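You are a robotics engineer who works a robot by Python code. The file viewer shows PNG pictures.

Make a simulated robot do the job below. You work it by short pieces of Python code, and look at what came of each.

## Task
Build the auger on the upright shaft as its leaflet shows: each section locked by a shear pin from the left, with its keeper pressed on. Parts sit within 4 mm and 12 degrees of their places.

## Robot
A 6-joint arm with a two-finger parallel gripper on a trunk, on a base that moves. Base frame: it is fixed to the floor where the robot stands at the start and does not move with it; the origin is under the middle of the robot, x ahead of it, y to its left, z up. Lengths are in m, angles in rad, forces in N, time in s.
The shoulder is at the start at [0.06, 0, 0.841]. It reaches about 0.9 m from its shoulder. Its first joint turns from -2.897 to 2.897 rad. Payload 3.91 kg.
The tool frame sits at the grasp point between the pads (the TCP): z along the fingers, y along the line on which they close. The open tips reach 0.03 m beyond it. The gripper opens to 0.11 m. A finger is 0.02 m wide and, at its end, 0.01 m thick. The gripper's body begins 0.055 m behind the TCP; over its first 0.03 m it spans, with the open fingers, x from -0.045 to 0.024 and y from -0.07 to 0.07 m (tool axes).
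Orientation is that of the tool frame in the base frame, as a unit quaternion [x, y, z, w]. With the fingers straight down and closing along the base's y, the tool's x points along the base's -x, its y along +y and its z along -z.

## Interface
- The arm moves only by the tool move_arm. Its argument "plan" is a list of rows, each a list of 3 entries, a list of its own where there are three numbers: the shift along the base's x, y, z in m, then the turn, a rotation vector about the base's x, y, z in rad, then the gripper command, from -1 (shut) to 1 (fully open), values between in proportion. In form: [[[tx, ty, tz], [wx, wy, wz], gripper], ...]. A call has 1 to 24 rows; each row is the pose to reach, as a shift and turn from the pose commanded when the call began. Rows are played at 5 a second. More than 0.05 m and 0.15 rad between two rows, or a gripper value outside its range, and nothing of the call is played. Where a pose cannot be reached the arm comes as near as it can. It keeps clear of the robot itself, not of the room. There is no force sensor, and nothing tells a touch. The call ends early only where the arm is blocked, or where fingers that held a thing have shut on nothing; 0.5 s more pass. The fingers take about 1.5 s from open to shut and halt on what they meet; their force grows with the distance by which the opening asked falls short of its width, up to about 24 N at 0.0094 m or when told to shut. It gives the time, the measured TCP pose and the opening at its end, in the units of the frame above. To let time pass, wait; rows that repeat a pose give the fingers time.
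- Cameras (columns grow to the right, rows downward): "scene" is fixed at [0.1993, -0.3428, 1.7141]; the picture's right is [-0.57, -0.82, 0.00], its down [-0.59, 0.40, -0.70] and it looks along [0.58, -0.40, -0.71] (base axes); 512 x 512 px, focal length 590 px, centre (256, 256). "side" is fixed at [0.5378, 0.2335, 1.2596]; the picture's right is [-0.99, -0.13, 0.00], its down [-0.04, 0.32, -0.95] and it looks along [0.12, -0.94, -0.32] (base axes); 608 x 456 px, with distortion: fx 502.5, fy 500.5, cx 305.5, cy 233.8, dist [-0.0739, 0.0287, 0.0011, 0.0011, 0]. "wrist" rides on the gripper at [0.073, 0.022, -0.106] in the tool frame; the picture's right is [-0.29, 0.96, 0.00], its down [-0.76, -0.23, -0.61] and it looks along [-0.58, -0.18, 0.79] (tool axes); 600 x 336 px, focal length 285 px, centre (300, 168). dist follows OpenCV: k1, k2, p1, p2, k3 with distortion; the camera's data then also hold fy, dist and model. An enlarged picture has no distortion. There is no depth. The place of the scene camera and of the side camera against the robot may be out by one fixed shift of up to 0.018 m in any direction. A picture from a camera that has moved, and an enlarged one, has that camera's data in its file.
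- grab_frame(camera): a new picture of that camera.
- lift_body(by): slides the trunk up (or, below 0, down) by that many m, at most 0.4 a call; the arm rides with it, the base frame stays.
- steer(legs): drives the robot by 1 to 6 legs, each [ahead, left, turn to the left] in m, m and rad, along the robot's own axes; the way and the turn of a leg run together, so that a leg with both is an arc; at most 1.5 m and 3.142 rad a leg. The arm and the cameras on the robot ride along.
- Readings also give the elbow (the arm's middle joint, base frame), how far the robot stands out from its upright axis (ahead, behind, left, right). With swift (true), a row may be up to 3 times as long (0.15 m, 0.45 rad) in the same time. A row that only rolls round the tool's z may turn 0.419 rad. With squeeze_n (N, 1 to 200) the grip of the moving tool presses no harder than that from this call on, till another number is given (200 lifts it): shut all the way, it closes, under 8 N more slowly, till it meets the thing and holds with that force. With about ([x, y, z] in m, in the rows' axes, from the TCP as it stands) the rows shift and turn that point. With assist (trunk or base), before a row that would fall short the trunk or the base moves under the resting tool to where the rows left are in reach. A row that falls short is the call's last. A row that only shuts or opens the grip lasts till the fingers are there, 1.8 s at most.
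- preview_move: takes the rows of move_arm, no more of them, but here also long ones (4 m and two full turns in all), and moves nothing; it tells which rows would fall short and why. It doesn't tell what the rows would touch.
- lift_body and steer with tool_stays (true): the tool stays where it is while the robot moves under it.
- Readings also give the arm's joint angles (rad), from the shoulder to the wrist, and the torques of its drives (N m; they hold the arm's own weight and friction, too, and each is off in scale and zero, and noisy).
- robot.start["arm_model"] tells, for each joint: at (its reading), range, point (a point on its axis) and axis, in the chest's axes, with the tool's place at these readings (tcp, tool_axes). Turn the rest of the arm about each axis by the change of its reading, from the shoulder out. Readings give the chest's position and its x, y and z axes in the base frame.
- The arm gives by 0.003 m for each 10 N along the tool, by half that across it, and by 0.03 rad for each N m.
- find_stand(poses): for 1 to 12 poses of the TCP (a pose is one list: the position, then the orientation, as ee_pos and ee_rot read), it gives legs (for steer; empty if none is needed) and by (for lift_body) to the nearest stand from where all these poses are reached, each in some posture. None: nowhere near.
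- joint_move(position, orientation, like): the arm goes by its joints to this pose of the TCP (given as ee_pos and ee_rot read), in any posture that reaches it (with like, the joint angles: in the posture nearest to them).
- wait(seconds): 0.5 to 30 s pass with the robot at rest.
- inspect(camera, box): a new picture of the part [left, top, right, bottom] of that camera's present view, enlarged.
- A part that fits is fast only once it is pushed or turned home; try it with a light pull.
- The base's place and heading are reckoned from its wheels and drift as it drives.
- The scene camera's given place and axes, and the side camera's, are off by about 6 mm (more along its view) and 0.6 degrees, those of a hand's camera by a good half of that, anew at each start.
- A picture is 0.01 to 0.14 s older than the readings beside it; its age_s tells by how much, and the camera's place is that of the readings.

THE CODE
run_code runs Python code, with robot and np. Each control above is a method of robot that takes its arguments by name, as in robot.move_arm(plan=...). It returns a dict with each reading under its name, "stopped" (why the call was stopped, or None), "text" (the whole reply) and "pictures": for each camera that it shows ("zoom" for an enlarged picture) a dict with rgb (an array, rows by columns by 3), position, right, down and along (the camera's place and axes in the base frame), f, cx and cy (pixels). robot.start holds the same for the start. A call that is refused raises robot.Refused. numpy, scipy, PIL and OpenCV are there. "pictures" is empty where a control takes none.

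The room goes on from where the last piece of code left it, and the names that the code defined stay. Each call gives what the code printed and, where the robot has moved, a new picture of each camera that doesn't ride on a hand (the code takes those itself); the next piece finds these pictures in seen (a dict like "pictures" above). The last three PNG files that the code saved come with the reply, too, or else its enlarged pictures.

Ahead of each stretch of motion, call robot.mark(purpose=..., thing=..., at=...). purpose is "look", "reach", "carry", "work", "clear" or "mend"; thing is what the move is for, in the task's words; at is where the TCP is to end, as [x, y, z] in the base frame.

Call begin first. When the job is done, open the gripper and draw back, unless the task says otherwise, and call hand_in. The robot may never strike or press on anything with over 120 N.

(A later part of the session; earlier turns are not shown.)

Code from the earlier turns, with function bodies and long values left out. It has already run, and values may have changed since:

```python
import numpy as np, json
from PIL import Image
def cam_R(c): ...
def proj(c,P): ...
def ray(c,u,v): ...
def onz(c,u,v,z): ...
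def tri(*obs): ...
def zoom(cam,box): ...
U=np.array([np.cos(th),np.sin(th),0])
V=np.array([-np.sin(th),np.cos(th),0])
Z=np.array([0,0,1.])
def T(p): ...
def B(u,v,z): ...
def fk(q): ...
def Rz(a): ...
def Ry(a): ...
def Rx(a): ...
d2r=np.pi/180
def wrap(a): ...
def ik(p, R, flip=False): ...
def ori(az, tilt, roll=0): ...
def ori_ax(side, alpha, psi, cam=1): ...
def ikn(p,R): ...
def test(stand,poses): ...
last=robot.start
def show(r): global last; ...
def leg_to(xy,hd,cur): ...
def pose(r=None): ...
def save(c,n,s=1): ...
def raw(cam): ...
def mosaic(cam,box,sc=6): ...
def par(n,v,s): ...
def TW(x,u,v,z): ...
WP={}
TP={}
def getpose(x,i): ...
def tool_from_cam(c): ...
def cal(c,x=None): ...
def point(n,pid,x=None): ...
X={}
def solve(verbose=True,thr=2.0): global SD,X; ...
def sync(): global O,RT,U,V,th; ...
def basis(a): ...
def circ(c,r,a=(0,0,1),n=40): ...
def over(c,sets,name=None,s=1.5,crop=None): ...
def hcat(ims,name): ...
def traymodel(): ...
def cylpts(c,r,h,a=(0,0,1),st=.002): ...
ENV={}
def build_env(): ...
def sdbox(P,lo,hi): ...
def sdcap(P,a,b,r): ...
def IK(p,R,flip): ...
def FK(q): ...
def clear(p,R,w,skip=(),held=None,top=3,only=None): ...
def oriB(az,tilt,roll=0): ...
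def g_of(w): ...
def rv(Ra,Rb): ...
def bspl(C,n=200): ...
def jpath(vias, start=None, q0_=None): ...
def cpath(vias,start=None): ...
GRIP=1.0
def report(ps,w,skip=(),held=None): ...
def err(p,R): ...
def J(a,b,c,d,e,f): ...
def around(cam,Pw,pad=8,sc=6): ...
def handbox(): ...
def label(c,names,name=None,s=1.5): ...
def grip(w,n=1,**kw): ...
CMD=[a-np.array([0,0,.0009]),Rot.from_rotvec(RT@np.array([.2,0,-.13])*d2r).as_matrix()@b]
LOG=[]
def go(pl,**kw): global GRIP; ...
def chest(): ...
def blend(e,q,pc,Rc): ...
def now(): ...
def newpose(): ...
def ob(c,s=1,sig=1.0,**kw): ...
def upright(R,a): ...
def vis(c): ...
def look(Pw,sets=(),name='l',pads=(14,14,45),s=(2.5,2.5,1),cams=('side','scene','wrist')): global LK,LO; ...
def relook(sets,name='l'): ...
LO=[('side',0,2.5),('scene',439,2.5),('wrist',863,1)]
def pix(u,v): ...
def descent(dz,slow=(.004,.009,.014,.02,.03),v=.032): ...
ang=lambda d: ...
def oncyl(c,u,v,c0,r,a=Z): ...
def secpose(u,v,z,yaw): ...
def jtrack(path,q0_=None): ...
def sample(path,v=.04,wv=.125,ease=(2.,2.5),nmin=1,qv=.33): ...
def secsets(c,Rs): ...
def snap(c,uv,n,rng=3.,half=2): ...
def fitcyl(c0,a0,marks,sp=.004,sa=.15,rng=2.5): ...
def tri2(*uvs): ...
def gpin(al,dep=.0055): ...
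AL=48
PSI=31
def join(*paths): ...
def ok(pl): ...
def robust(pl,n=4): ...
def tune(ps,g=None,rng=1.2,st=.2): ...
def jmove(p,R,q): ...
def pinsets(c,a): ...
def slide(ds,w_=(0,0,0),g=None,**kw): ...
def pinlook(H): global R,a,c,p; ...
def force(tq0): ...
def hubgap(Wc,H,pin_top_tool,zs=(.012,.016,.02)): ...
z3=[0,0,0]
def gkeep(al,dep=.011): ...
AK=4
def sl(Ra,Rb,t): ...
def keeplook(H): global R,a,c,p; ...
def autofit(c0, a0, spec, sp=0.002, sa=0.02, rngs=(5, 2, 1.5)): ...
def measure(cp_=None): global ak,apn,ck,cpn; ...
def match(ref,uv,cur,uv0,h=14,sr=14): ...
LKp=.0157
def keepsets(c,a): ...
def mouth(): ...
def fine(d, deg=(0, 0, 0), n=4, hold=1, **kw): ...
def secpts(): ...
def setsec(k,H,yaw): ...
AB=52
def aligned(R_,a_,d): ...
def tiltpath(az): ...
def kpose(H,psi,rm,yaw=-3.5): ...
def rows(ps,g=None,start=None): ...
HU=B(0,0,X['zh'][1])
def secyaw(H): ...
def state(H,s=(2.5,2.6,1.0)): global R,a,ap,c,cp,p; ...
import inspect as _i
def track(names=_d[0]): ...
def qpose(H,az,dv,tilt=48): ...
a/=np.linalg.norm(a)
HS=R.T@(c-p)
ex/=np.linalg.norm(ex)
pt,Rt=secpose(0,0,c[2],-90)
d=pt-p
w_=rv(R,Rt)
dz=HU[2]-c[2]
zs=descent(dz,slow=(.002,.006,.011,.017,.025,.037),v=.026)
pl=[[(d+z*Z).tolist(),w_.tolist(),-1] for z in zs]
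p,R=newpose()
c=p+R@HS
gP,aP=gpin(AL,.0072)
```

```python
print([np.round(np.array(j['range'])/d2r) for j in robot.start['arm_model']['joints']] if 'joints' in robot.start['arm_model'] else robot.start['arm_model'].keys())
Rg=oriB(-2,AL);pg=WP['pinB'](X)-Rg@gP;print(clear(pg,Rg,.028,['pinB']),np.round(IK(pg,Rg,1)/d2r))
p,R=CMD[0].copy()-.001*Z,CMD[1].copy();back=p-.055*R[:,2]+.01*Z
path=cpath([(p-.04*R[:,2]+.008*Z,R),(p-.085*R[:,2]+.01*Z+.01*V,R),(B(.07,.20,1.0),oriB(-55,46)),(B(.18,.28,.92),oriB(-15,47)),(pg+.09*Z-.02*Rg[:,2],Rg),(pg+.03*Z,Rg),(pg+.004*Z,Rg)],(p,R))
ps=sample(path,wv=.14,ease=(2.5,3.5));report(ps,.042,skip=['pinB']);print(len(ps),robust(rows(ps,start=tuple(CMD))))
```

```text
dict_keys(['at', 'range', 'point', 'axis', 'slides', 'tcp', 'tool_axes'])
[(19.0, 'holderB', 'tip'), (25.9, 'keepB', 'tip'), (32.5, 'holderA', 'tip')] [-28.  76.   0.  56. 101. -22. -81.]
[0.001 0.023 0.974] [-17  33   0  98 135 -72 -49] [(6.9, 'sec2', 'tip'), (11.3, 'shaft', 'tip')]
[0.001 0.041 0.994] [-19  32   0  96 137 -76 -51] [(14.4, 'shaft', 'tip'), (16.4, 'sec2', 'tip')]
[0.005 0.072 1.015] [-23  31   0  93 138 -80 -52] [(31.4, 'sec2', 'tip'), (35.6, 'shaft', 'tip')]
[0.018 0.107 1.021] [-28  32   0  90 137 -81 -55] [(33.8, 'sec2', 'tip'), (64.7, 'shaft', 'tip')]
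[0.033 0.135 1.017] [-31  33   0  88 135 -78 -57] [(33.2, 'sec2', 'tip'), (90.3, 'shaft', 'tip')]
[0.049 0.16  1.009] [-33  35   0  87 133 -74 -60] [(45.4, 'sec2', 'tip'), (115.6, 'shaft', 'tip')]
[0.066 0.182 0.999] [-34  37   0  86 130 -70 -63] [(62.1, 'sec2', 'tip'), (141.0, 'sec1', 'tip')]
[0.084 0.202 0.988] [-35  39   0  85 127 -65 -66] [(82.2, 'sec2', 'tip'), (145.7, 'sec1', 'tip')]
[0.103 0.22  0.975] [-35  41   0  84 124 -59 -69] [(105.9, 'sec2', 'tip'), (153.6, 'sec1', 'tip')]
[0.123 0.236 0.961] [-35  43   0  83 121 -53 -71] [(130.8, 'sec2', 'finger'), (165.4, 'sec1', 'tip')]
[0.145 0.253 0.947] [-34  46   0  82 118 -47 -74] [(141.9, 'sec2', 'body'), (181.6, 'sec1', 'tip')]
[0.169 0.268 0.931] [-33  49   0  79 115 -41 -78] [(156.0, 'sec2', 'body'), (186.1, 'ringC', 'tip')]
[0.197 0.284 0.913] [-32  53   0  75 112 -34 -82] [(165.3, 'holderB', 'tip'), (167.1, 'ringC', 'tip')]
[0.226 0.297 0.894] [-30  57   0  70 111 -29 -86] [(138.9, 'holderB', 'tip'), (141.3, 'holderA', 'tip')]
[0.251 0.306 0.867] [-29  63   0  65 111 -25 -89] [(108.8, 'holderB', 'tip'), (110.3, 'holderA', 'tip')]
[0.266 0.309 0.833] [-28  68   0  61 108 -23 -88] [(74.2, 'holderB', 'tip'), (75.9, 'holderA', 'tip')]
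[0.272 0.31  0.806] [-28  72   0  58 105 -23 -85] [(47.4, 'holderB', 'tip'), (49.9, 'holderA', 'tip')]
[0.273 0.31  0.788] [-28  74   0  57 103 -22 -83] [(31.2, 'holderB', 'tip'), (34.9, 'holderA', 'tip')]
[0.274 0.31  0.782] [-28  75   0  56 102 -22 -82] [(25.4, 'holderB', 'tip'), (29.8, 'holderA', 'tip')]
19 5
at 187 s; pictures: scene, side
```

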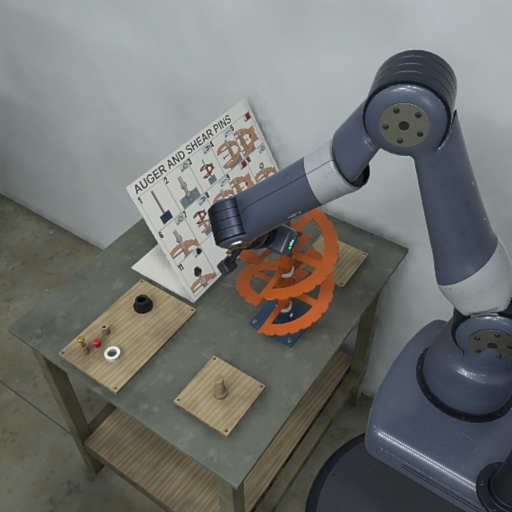

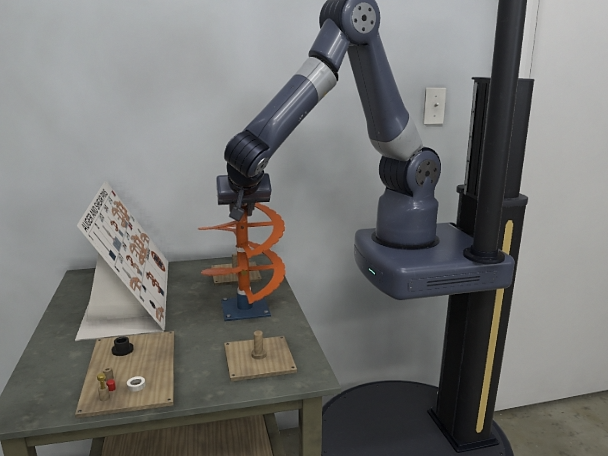

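```python
print(np.round(np.array(robot.start['arm_model']['range'])/d2r).tolist())
g=g_of(.042)
robot.mark(purpose='clear',thing='second auger section',at=back.tolist())
go([[[0,0,-.001],z3,-1],[[0,0,-.001],z3,g]])
robot.mark(purpose='reach',thing='second shear pin',at=pg.tolist())
go(rows(ps,[g,g,g_of(.028),g_of(.028)],tuple(CMD)));p,R=newpose()
c=WP['pinB'](X);look([c,c-.02*Z],pinsets(c,-Z)[:3]+[[p+R@TP[k](X,last['width']) for k in TP if k[:3]=='tip']],s=(2.5,2.5,1.3),pads=(12,12,35));print(RT.T@(c-(p+R@gP))*1000)
LK0,LO0=LK,LO
look([HU+.02*Z,HU-.06*Z,HU+.1*V-.045*Z],[circ(HU+.0128*V,.0042,V,10),[HU+.0992*V-.042*Z,HU+.0992*V+.041*Z]],s=(2,1.6,.7),cams=('side','scene'),name='m');LK,LO=LK0,LO0
```

```text
[[-164.0, 164.0], [-84.0, 118.0], [0.0, 0.0], [2.0, 152.0], [-164.0, 164.0], [-115.0, 115.0], [-172.0, 172.0]]
t 187.6 stopped None pos [0.8226, -0.8363, 0.9633] rot [0.526, 0.757, -0.223, 0.317] w 0.0423 
 q [-16.1  34.4   0.   98.5 133.6 -70.7 -48.3] tq [-0.16, -12.31, -0.73, -6.1, -0.65, -0.89, 0.3] chest [0.3921, -0.9639, 1.0405] base [0.3892, -0.9611, 0.359]
 off cmd [-0.59  0.45 -1.56 -0.21 -0.1  -0.02] reading-cam [-1.1  0.5  0.3]
t 191.8 stopped None pos [0.9793, -0.466, 0.7823] rot [-0.145, 0.902, 0.064, 0.401] w 0.0277 
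 q [-27.3  75.    0.   55.9 102.6 -22.  -82.7] tq [-0.44, -21.48, -0.75, -7.82, -0.44, -0.33, 0.29] chest [0.3903, -0.9624, 1.0399] base [0.3892, -0.9611, 0.359]
 off cmd [ 1.99 -1.1   0.86  0.04  0.07 -0.07] reading-cam [-0.7 -0.2 -0.5]
[-1.9625  1.099  -4.8415]
at 192 s; pictures: scene, side, l.png, m.png
```

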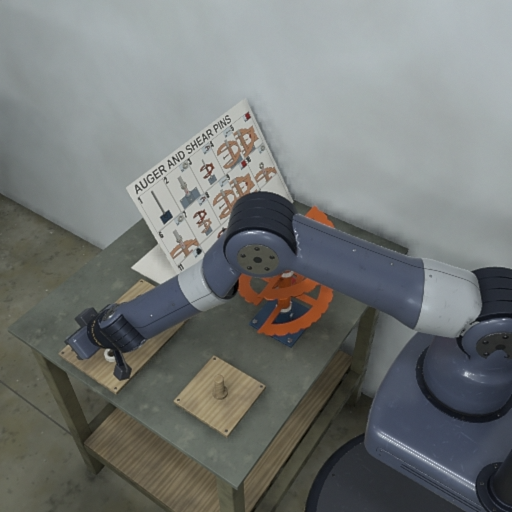

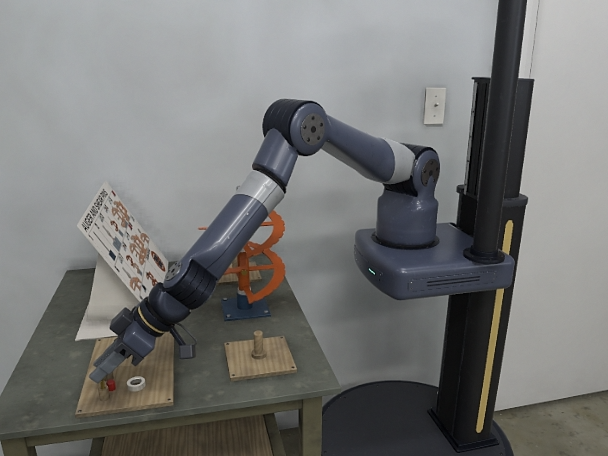

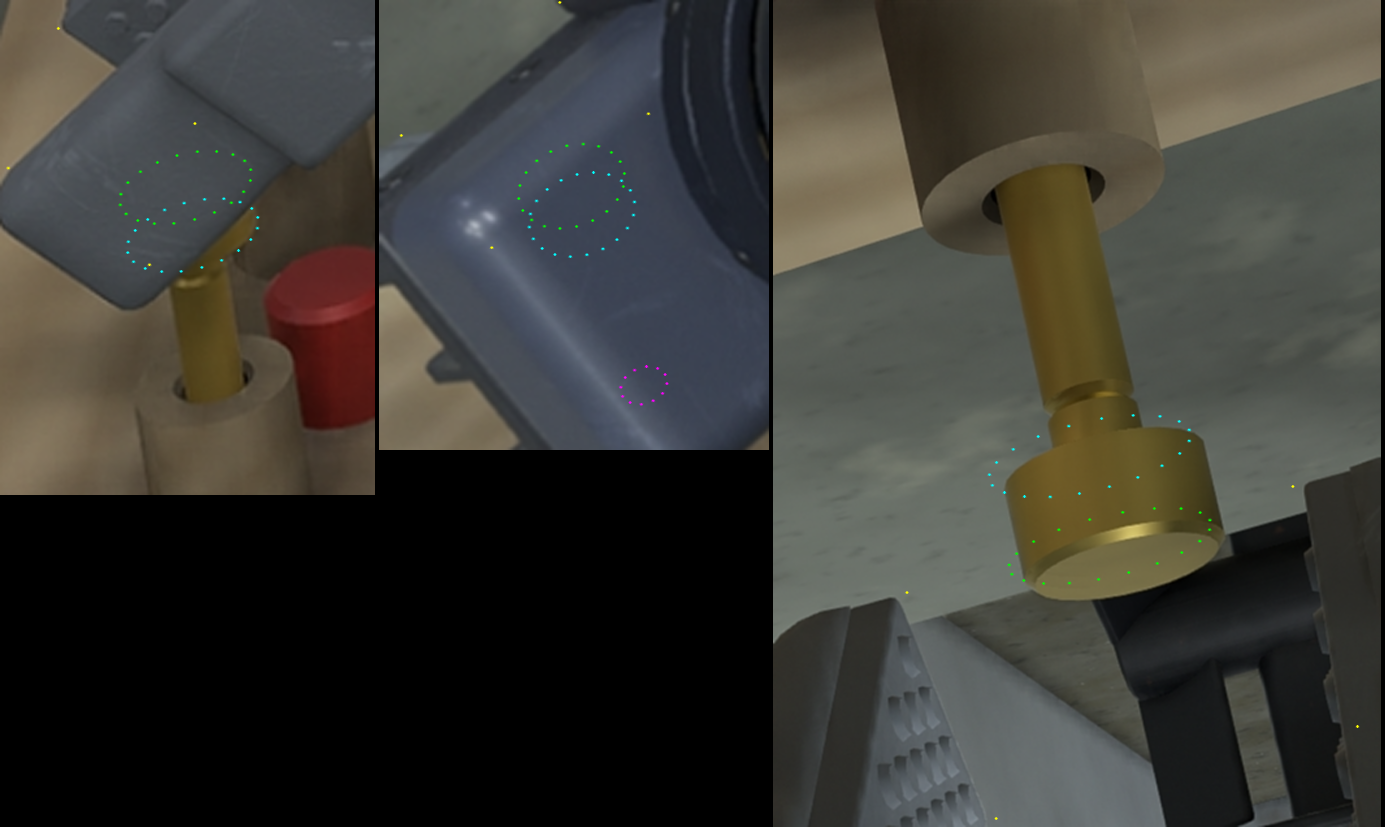

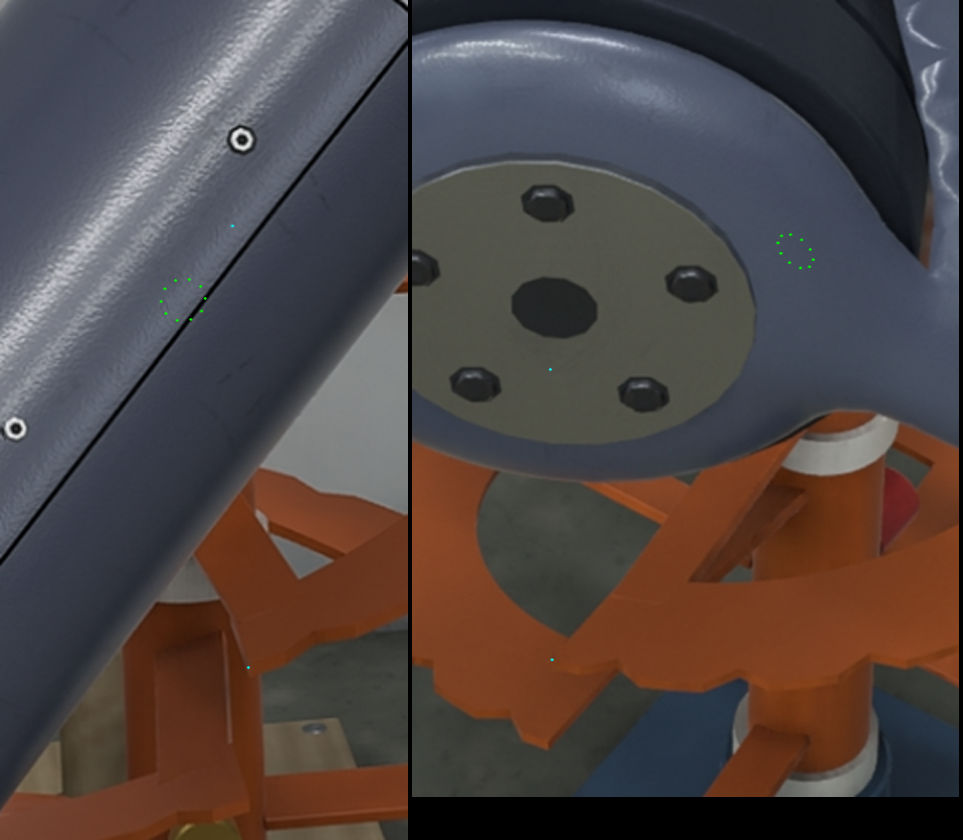

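```python
d=(RT@np.array([-.0013,.0015,-.0034])).tolist()
go([[d,z3,GRIP],[d,z3,GRIP],[d,z3,-1]],squeeze_n=14);p,R=newpose()
c=p+R@gP;look([c,c-.02*Z],pinsets(c,R@aP)[:3],s=(2.5,2.5,1.3),pads=(12,12,35),cams=('side','wrist'))
ENV.pop('pinB');HELD=np.vstack([cylpts(gP,.007,.007,aP),cylpts(gP,.0032,.0485,aP)])
Ri=RT@ori_ax(1,AL,PSI);pre=HU+.072*V-Ri@gP;m=-.85*U+.52*Z
p,R=CMD[0].copy(),CMD[1].copy();up=(p+.04*Z,R)
path=join(cpath([up],tuple(CMD)),jpath([(p+.09*Z,R,1),J(-36,42,95,100,-42,-108),(pre+.075*m+.04*Z+.05*V,Ri,1),(pre+.045*m+.012*V,Ri,1),(pre,Ri,1)],up))
ps=sample(path,wv=.14,ease=(4,3.5));report(ps,.014,held=HELD);pl=rows(ps,start=tuple(CMD));print(len(ps),robust(pl))
```

```text
t 193.5 stopped None pos [0.9783, -0.4647, 0.7782] rot [-0.145, 0.902, 0.063, 0.401] w 0.0126 
 q [-27.5  75.5   0.   55.7 102.  -22.2 -82. ] tq [-0.58, -20.19, -0.73, -7.49, -0.39, -0.25, 0.33] chest [0.3902, -0.9624, 1.04] base [0.3892, -0.9611, 0.359]
 off cmd [ 2.46 -1.16  0.38 -0.05  0.04 -0.09] reading-cam [-0.4 -0.1 -0.7]
[0.272 0.312 0.786] [-28  74   0  57 102 -22 -82] [(3.6, 'holderB', 'held'), (18.5, 'keepB', 'held')]
[0.272 0.312 0.803] [-28  72   0  58 105 -23 -85] [(4.1, 'holderB', 'held'), (20.9, 'keepB', 'held')]
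[0.271 0.311 0.83 ] [-28  69   0  59 109 -23 -90] [(28.9, 'holderB', 'held'), (40.4, 'keepB', 'held')]
[0.253 0.307 0.86 ] [-29  64   0  64 112 -26 -96] [(59.6, 'holderB', 'held'), (67.5, 'keepB', 'held')]
[0.222 0.298 0.88 ] [ -30   59    0   70  111  -30 -100] [(92.5, 'holderB', 'held'), (93.5, 'ringC', 'held')]
[0.19  0.287 0.895] [ -32   54    0   76  109  -34 -104] [(110.8, 'ringC', 'held'), (122.6, 'holderA', 'held')]
[0.159 0.275 0.908] [ -34   50    0   82  108  -38 -107] [(136.4, 'ringC', 'held'), (146.0, 'pegN', 'cam')]
[0.128 0.261 0.919] [ -36   47    0   88  106  -41 -110] [(136.2, 'sec2', 'body'), (153.9, 'pegN', 'cam')]
[0.098 0.247 0.93 ] [ -38   43    0   93  105  -46 -114] [(123.3, 'sec2', 'body'), (137.2, 'sec1', 'held')]
[0.07  0.233 0.94 ] [ -40   40    0   98  105  -50 -118] [(111.6, 'sec2', 'held'), (114.3, 'sec1', 'held')]
[0.042 0.218 0.95 ] [ -42   38    0  103  105  -54 -122] [(80.0, 'sec2', 'held'), (98.1, 'sec1', 'held')]
[0.017 0.201 0.959] [ -43   35    0  107  105  -58 -126] [(51.0, 'sec2', 'held'), (89.6, 'sec1', 'held')]
[-0.007  0.184  0.966] [ -45   33    0  111  105  -62 -131] [(25.7, 'sec2', 'held'), (90.6, 'sec1', 'held')]
[-0.029  0.166  0.972] [ -46   32    0  114  105  -66 -134] [(14.1, 'sec2', 'held'), (90.8, 'shaft', 'held')]
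[-0.046  0.144  0.973] [ -47   32    0  118  104  -69 -137] [(30.0, 'sec2', 'held'), (71.9, 'shaft', 'held')]
[-0.047  0.114  0.956] [ -44   36    0  121   99  -70 -136] [(13.2, 'sec2', 'tip'), (45.1, 'shaft', 'held')]
[-0.031  0.101  0.937] [ -40   39    0  120   95  -68 -134] [(12.6, 'sec2', 'finger'), (25.4, 'shaft', 'held')]
[-0.018  0.094  0.927] [ -37   42    0  119   92  -67 -133] [(12.2, 'sec2', 'finger'), (16.1, 'shaft', 'held')]
[-0.013  0.092  0.923] [ -36   43    0  118   91  -67 -133] [(10.0, 'sec2', 'held'), (13.8, 'shaft', 'held')]
19 5
at 194 s; pictures: scene, side, l.png
```

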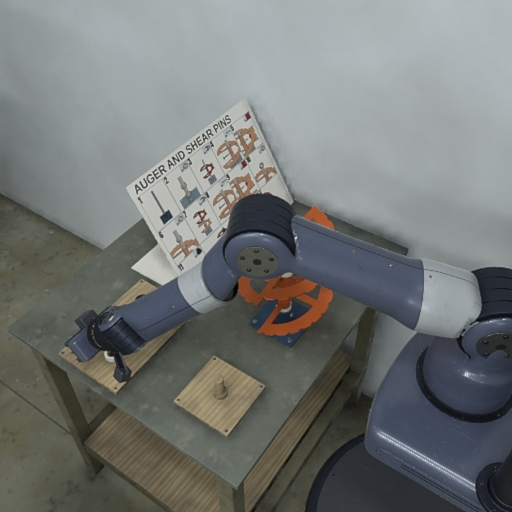

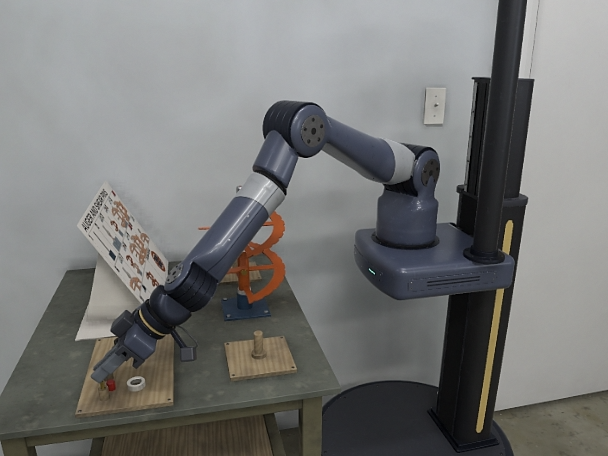

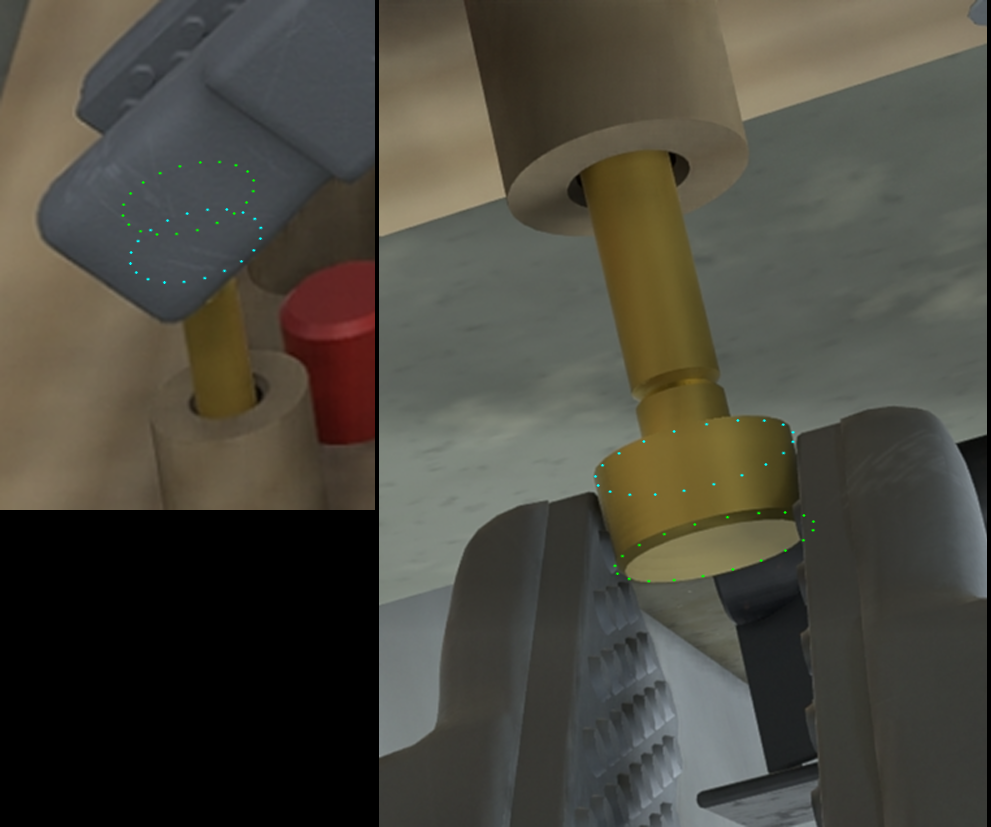

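```python
up=(p+.04*Z+.001*U,R)
path=join(cpath([up],tuple(CMD)),jpath([(p+.09*Z,R,1),J(-41,43,94,102,-43,-108),(pre+.085*m+.03*Z+.065*V,Ri,1),(pre+.045*m+.012*V-.002*Z,Ri,1),(pre,Ri,1)],up))
ps=sample(path,wv=.14,ease=(5,4));c1=min(clear(*a_,.014,['holderB'],HELD)[0] for a_ in path[:-25:3]);print(c1,len(ps));pl=rows(ps,start=tuple(CMD));assert c1[0]>10 and robust(pl,2)==3
robot.mark(purpose='carry',thing='second shear pin',at=(HU+.0203*V-Ri@gP).tolist())
go(pl);p,R=newpose()
c=p+R@gP;look([c,HU],pinsets(c,R@aP)+[circ(HU+.0128*V,.0042,V,10)],s=(3,2.2,1.1),pads=(12,10,30))
```

```text
(13.4, 'sec2', 'tip') 20
t 197.8 stopped None pos [0.7859, -0.77, 0.9242] rot [-0.567, 0.609, -0.518, 0.199] w 0.0125 
 q [ -35.9   42.2    0.   118.4   90.9  -66.3 -133. ] tq [-0.18, -12.09, -0.66, -1.95, -0.48, -1.35, 0.3] chest [0.3909, -0.9631, 1.0392] base [0.3892, -0.9611, 0.359]
 off cmd [ 1.44 -1.36  1.18  0.04  0.11 -0.06] reading-cam [-0.5  0.4 -0.2]
at 198 s; pictures: scene, side, l.png
```

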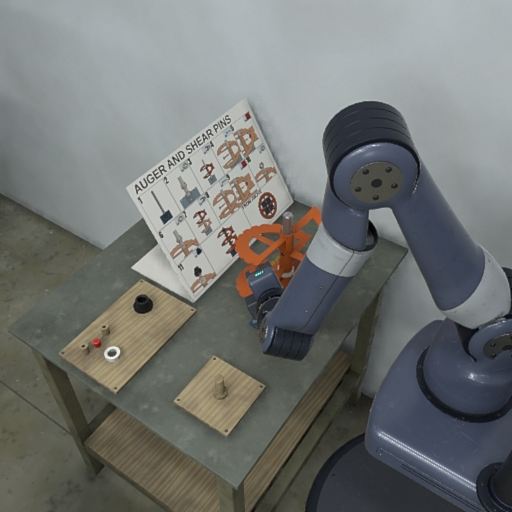

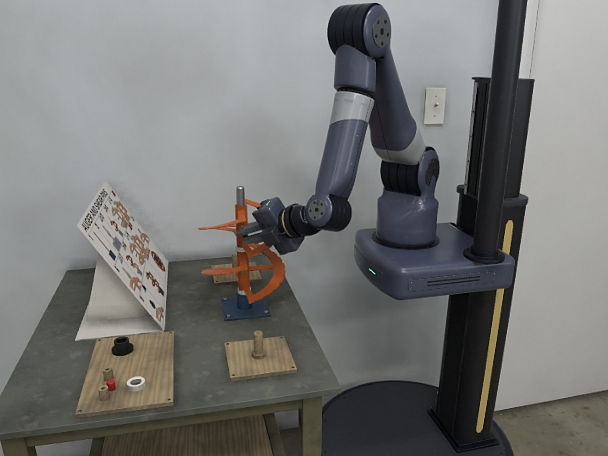

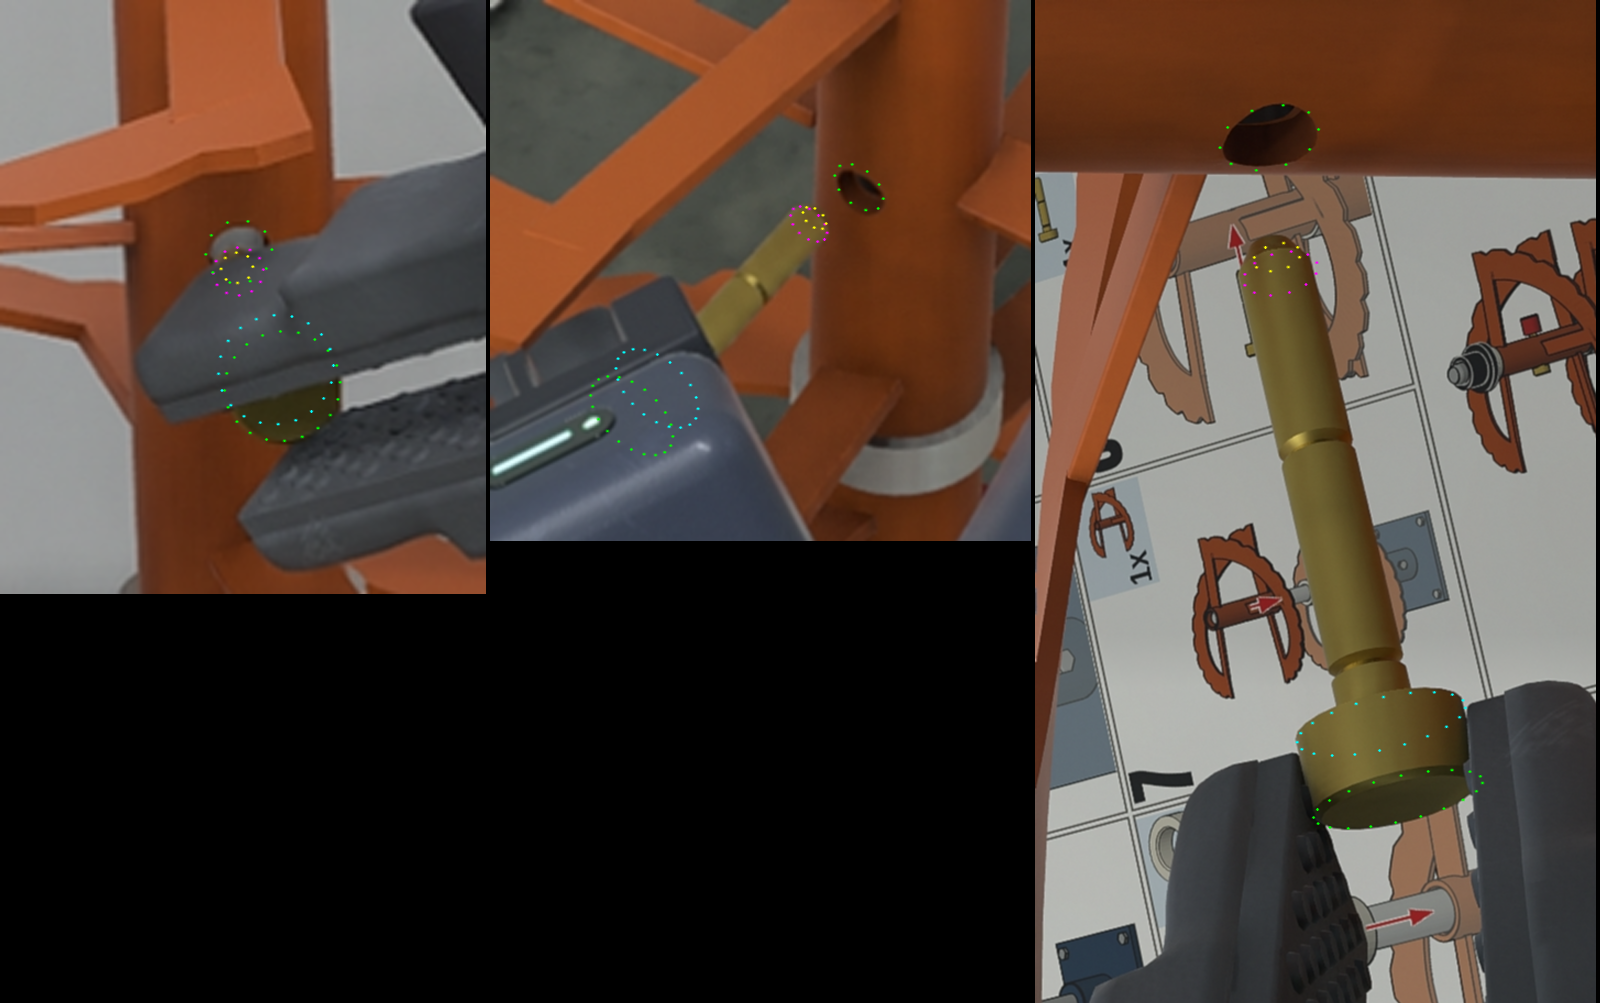

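```python
robot.mark(purpose='work',thing='second shear pin',at=(HU+.0203*V-Ri@gP).tolist())
slide([(-.7,-1.5,-.6),(-1.1,-4.5,-1),(-1.1,-7.5,-1),(-1.1,-9,-1)],squeeze_n=20);p,R=newpose();tip=T(p+R@(gP+.048*aP));print(tip*1000);tq0=np.array(last['joint torques'])
e=np.array([-tip[0],0,HU[2]-tip[2]-.0002])*1000
assert np.linalg.norm(e)<1.3
slide([e*.7+[0,-s_,0] for s_ in(1.5,4,7,11,16,21,26,31,35,38,39.5)]);p,R=newpose();print(force(tq0),T(p+R@gP)*1000)
c=p+R@gP;look([c,HU-.03*V],pinsets(c,R@aP),s=(2,2.2,1.1),pads=(12,10,30))
```

```text
t 199.1 stopped None pos [0.7866, -0.7787, 0.922] rot [-0.567, 0.609, -0.518, 0.199] w 0.0123 
 q [ -34.8   42.3    0.   119.5   89.3  -65.9 -131.7] tq [0.16, -11.87, -0.6, -1.96, -0.48, -1.4, 0.29] chest [0.3909, -0.9632, 1.0392] base [0.3892, -0.9611, 0.359]
 off cmd [ 0.58 -1.01 -0.09  0.01  0.11 -0.02] reading-cam [-0.9  0.6 -0.2]
[ -0.5506  13.9892 914.0898]
t 201.5 stopped None pos [0.8007, -0.816, 0.923] rot [-0.567, 0.609, -0.518, 0.199] w 0.0123 
 q [ -28.3   41.2    0.   123.2   81.7  -64.2 -128.7] tq [-0.01, -11.02, -0.75, -1.15, -0.14, -1.52, 0.28] chest [0.391, -0.9632, 1.0393] base [0.3892, -0.9611, 0.359]
 off cmd [ 0.16 -0.07  0.5   0.01  0.12  0.11] reading-cam [-0.7 -0.7 -0.4]
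[-2.1  0.3 -1.1] [ -0.5319  23.4603 915.3447]
at 202 s; pictures: scene, side, l.png
```

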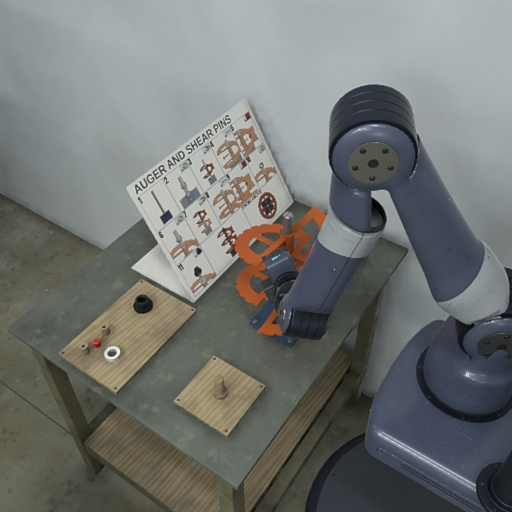

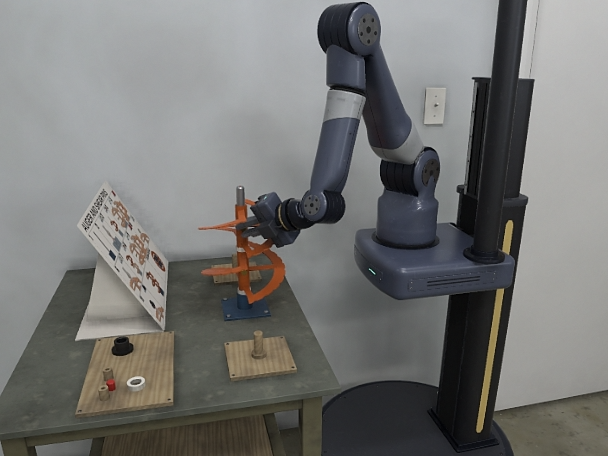

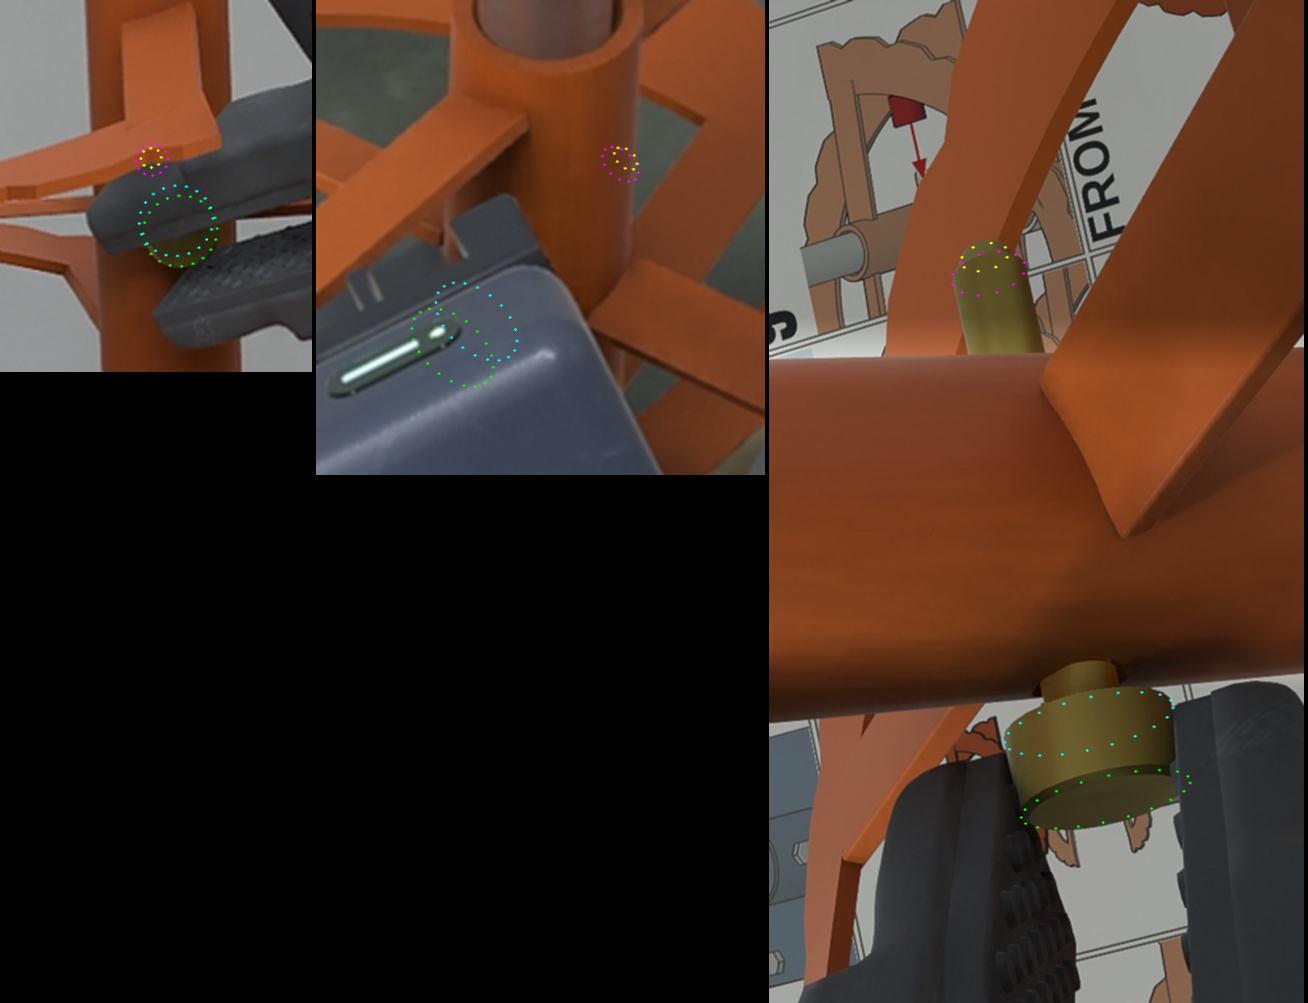

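```python
tq0=np.array(last['joint torques'])
slide([(.2,-2,0),(.3,-4.5,0),(.3,-6.5,0),(.3,-8,0),(.3,-8.3,0)]);p,R=newpose();v0=T(p+R@gP)[1];print(force(tq0),T(p+R@gP)*1000)
c=p+R@gP;look([c,HU],[],s=(2,2.2,1.4),pads=(12,10,24),cams=('wrist',),name='m')
b=LOG[-1][1]+1.5
slide([(0,b*.4,0),(0,b*.8,0),(0,b,0)]);p,R=newpose();print(force(tq0),T(p+R@gP)*1000)
c=p+R@gP;look([c,HU],[],s=(2,2.2,1.4),pads=(12,10,24),cams=('wrist',))
hcat([np.array(Image.open('m.png')),np.array(Image.open('l.png'))],'l')
```

```text
t 202.6 stopped None pos [0.8026, -0.8189, 0.9221] rot [-0.571, 0.608, -0.514, 0.201] w 0.0123 
 q [ -27.    40.8    0.   123.9   79.9  -63.5 -128.1] tq [3.78, -12.12, -0.7, 0.99, 0.94, -3.88, 0.25] chest [0.3907, -0.9619, 1.0401] base [0.3891, -0.961, 0.359]
 off cmd [0.47 3.38 0.14 0.36 0.23 0.59] reading-cam [-0.5  0.8 -0.9]
[-2.6 -9.5  6. ] [  0.2316  18.7715 914.8285]
t 203.5 stopped None pos [0.8022, -0.8189, 0.922] rot [-0.567, 0.608, -0.518, 0.199] w 0.0123 
 q [ -27.6   41.1    0.   123.5   80.8  -64.  -128.3] tq [0.09, -10.77, -0.78, -1.65, -0.07, -1.64, 0.19] chest [0.3898, -0.963, 1.0394] base [0.3893, -0.9613, 0.359]
 off cmd [ 0.55 -0.17  0.12  0.13  0.05  0.19] reading-cam [-0.9 -0.4 -1. ]
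[ 1.6 -0.6 -0.8] [  0.194   19.9796 914.9306]
at 204 s; pictures: scene, side, m.png, l.png
```

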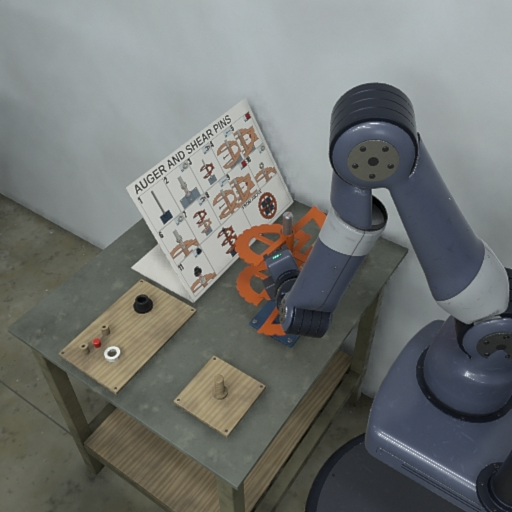

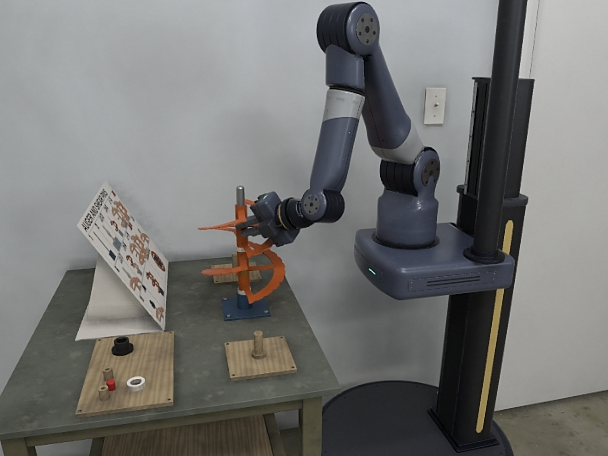

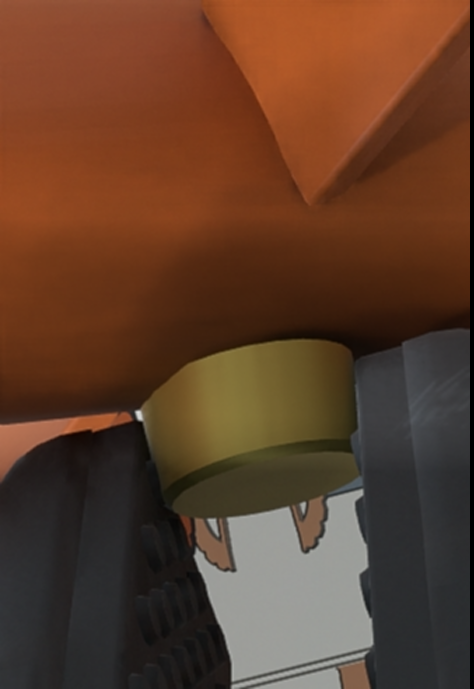

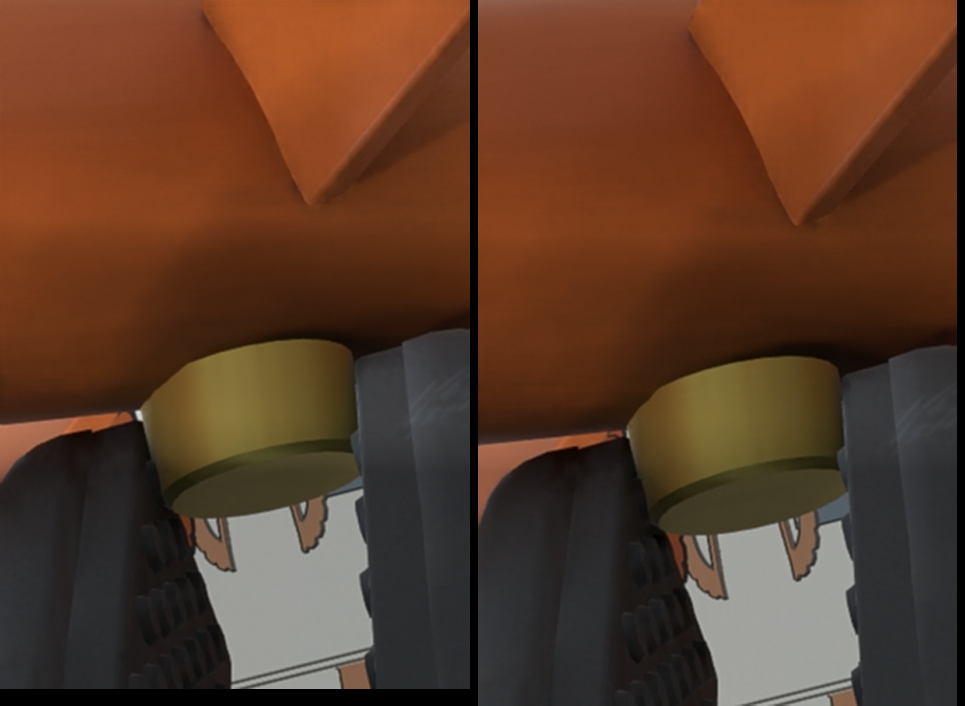

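```python
im0=np.array(Image.open('l.png'))
slide([(0,.7,0),(0,1.4,0)]);p,R=newpose();print(force(tq0),T(p+R@gP)*1000)
c=p+R@gP;look([c,HU],[],s=(2,2.2,1.4),pads=(12,10,24),cams=('wrist',))
hcat([im0,np.array(Image.open('l.png'))],'l')
```

```text
t 204.0 stopped None pos [0.8021, -0.8186, 0.9223] rot [-0.567, 0.608, -0.518, 0.2] w 0.0123 
 q [ -27.6   41.1    0.   123.5   81.   -64.  -128.5] tq [0.11, -11.75, -0.79, -1.55, -0.22, -1.46, 0.22] chest [0.39, -0.9631, 1.0393] base [0.3892, -0.9612, 0.359]
 off cmd [-0.05 -1.57  0.29  0.    0.13  0.03] reading-cam [-0.3 -0.1 -0.9]
[ 0.8 -0.1  1.3] [ -0.4759  19.9199 915.1329]
at 204 s; pictures: scene, side, l.png
```

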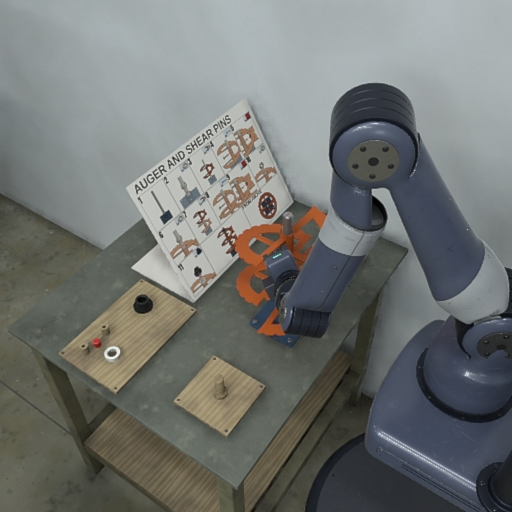

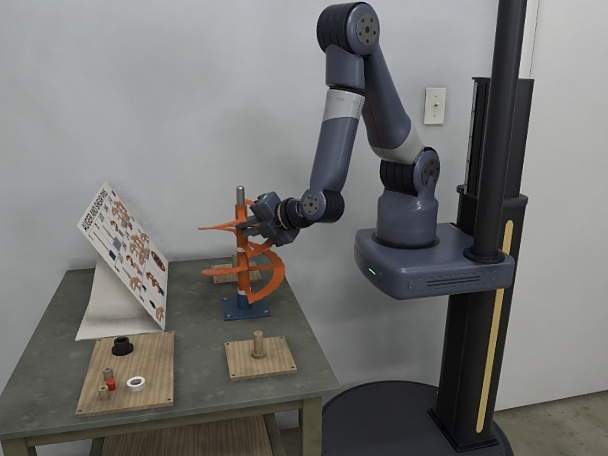

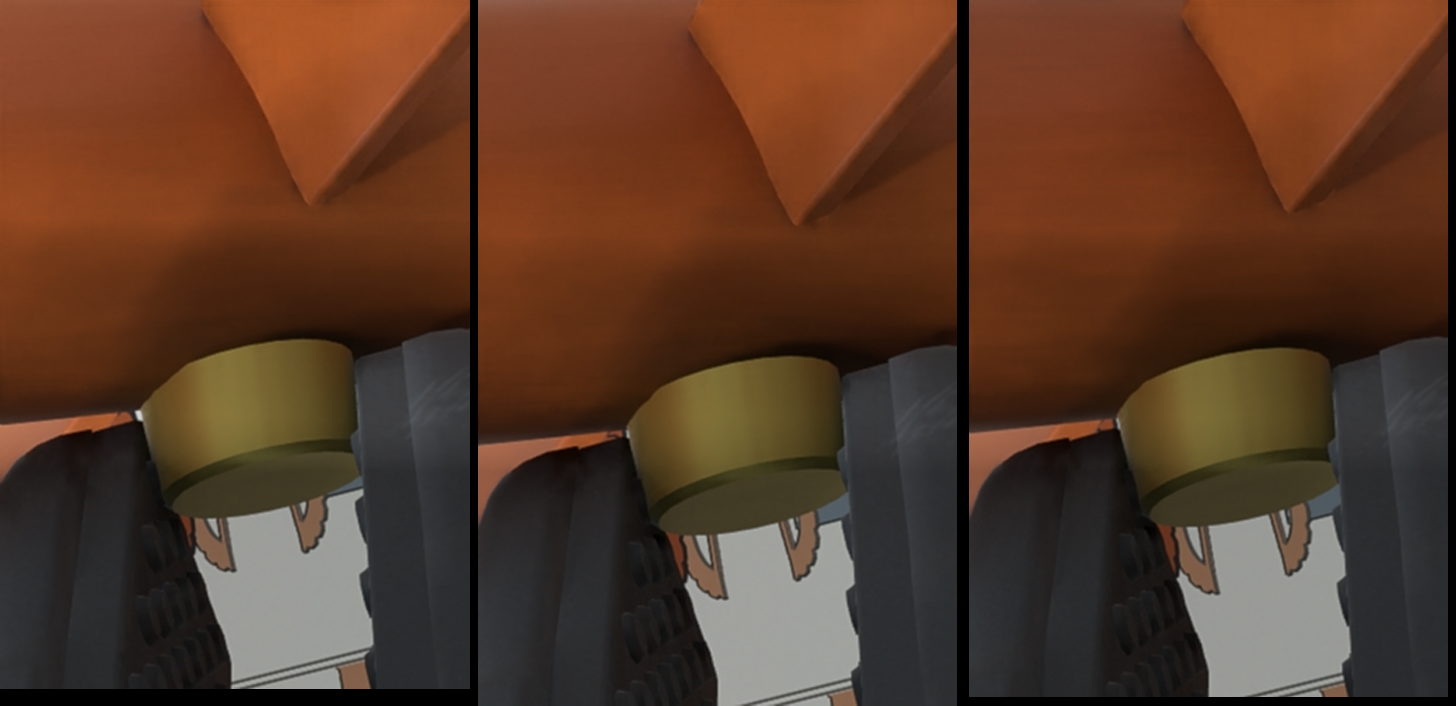

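```python
im0=np.array(Image.open('l.png'))[:,478:]
slide([(0,.7,0),(0,1.3,0),(0,1.3,0)]);p,R=newpose();print(force(tq0),T(p+R@gP)*1000)
c=p+R@gP;look([c,HU],[],s=(2,2.2,1.4),pads=(12,10,24),cams=('wrist',))
hcat([im0,np.array(Image.open('l.png'))],'l')
```

```text
t 204.7 stopped None pos [0.801, -0.8172, 0.9236] rot [-0.567, 0.608, -0.518, 0.2] w 0.0123 
 q [ -27.9   41.1    0.   123.3   81.4  -64.1 -128.6] tq [0.01, -11.98, -0.75, -1.3, -0.28, -1.46, 0.24] chest [0.3899, -0.963, 1.0393] base [0.3892, -0.9611, 0.359]
 off cmd [ 0.19 -1.26  0.9   0.06  0.1  -0.  ] reading-cam [-1.1  0.  -0.2]
[-0.2  0.3  2. ] [ -0.2391  21.5312 915.7267]
at 205 s; pictures: scene, side, l.png
```

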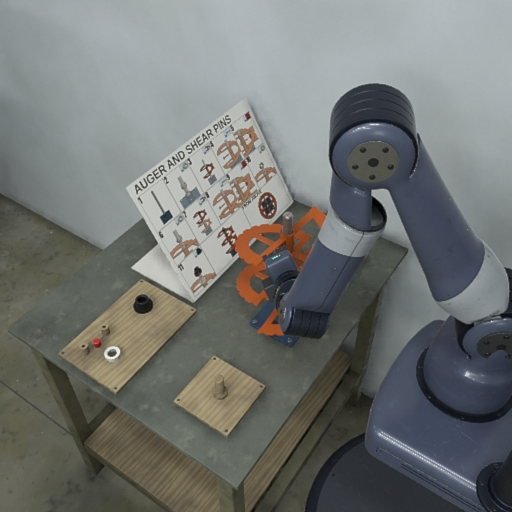

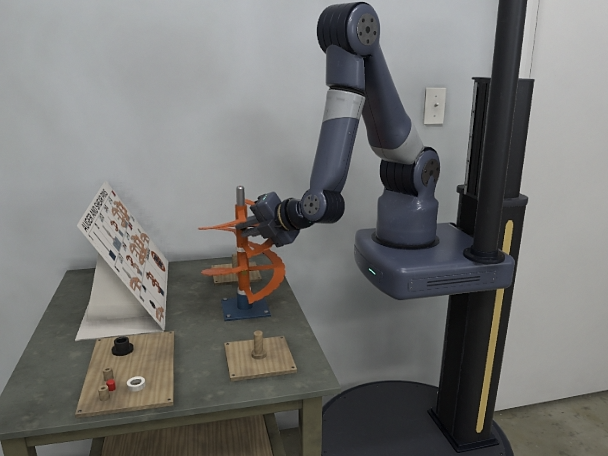

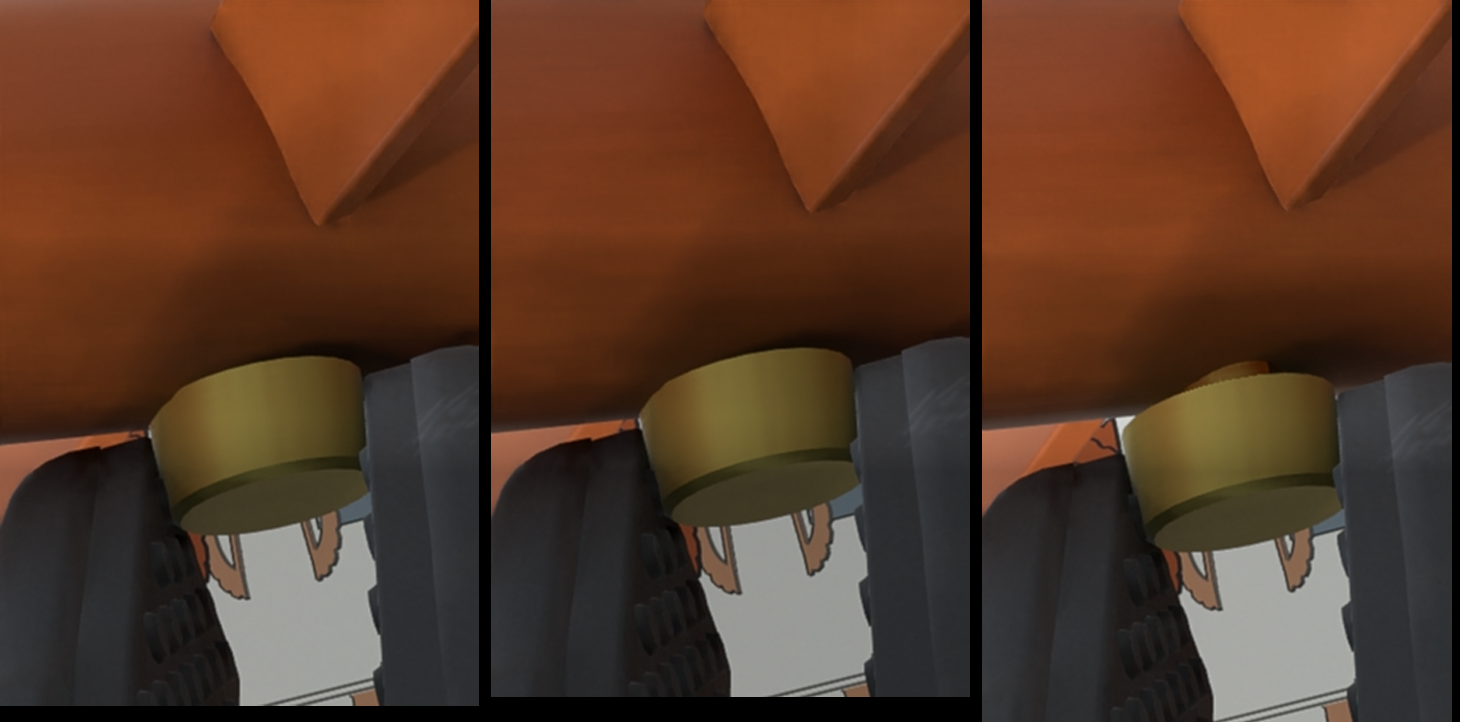

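```python
slide([(0,-1.5,-.5),(0,-3,-.7),(0,-3.3,-.7)]);p,R=newpose();print(force(tq0),T(p+R@gP)*1000)
R0=CMD[1].copy();back=CMD[0]+.022*V+.03*m;g=g_of(.021)
robot.mark(purpose='clear',thing='second shear pin',at=back.tolist())
ps=sample(cpath([(CMD[0]+.015*V,R0),(back,R0)],tuple(CMD)),v=.02);print([clear(*a_,.021)[0] for a_ in ps])
go([[z3,z3,g]]+rows(ps,g,tuple(CMD)));p,R=newpose()
look([HU+.022*V,HU-.03*V],pinsets(HU+.0198*V-.0005*Z,-V),s=(2.5,2.6,1.3),pads=(10,8,24))
```

```text
t 205.4 stopped None pos [0.8017, -0.8174, 0.9232] rot [-0.568, 0.608, -0.517, 0.199] w 0.0123 
 q [ -27.5   41.3    0.   123.5   80.7  -64.  -128.2] tq [0.49, -11.11, -0.88, -0.23, 0.2, -1.68, 0.27] chest [0.3898, -0.9627, 1.0394] base [0.3892, -0.9611, 0.359]
 off cmd [0.24 0.6  0.47 0.04 0.12 0.2 ] reading-cam [-0.6  1.   0.5]
[-2.1 -1.   0.9] [ -0.1234  20.1357 914.5976]
[(6.2, 'sec2', 'tip'), (9.1, 'sec2', 'finger'), (12.7, 'sec2', 'finger'), (13.2, 'sec2', 'tip')]
t 207.3 stopped None pos [0.7701, -0.8076, 0.9395] rot [-0.568, 0.608, -0.518, 0.2] w 0.0207 
 q [ -34.1   37.4    0.   125.8   87.9  -65.7 -130.2] tq [-0.32, -10.31, -0.67, -1.83, -0.26, -1.58, 0.27] chest [0.3897, -0.963, 1.0393] base [0.3892, -0.9611, 0.359]
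 off cmd [-0.16 -0.86  1.2  -0.06  0.15  0.16] reading-cam [-0.9  0.7  0.5]
at 207 s; pictures: scene, side, l.png
```

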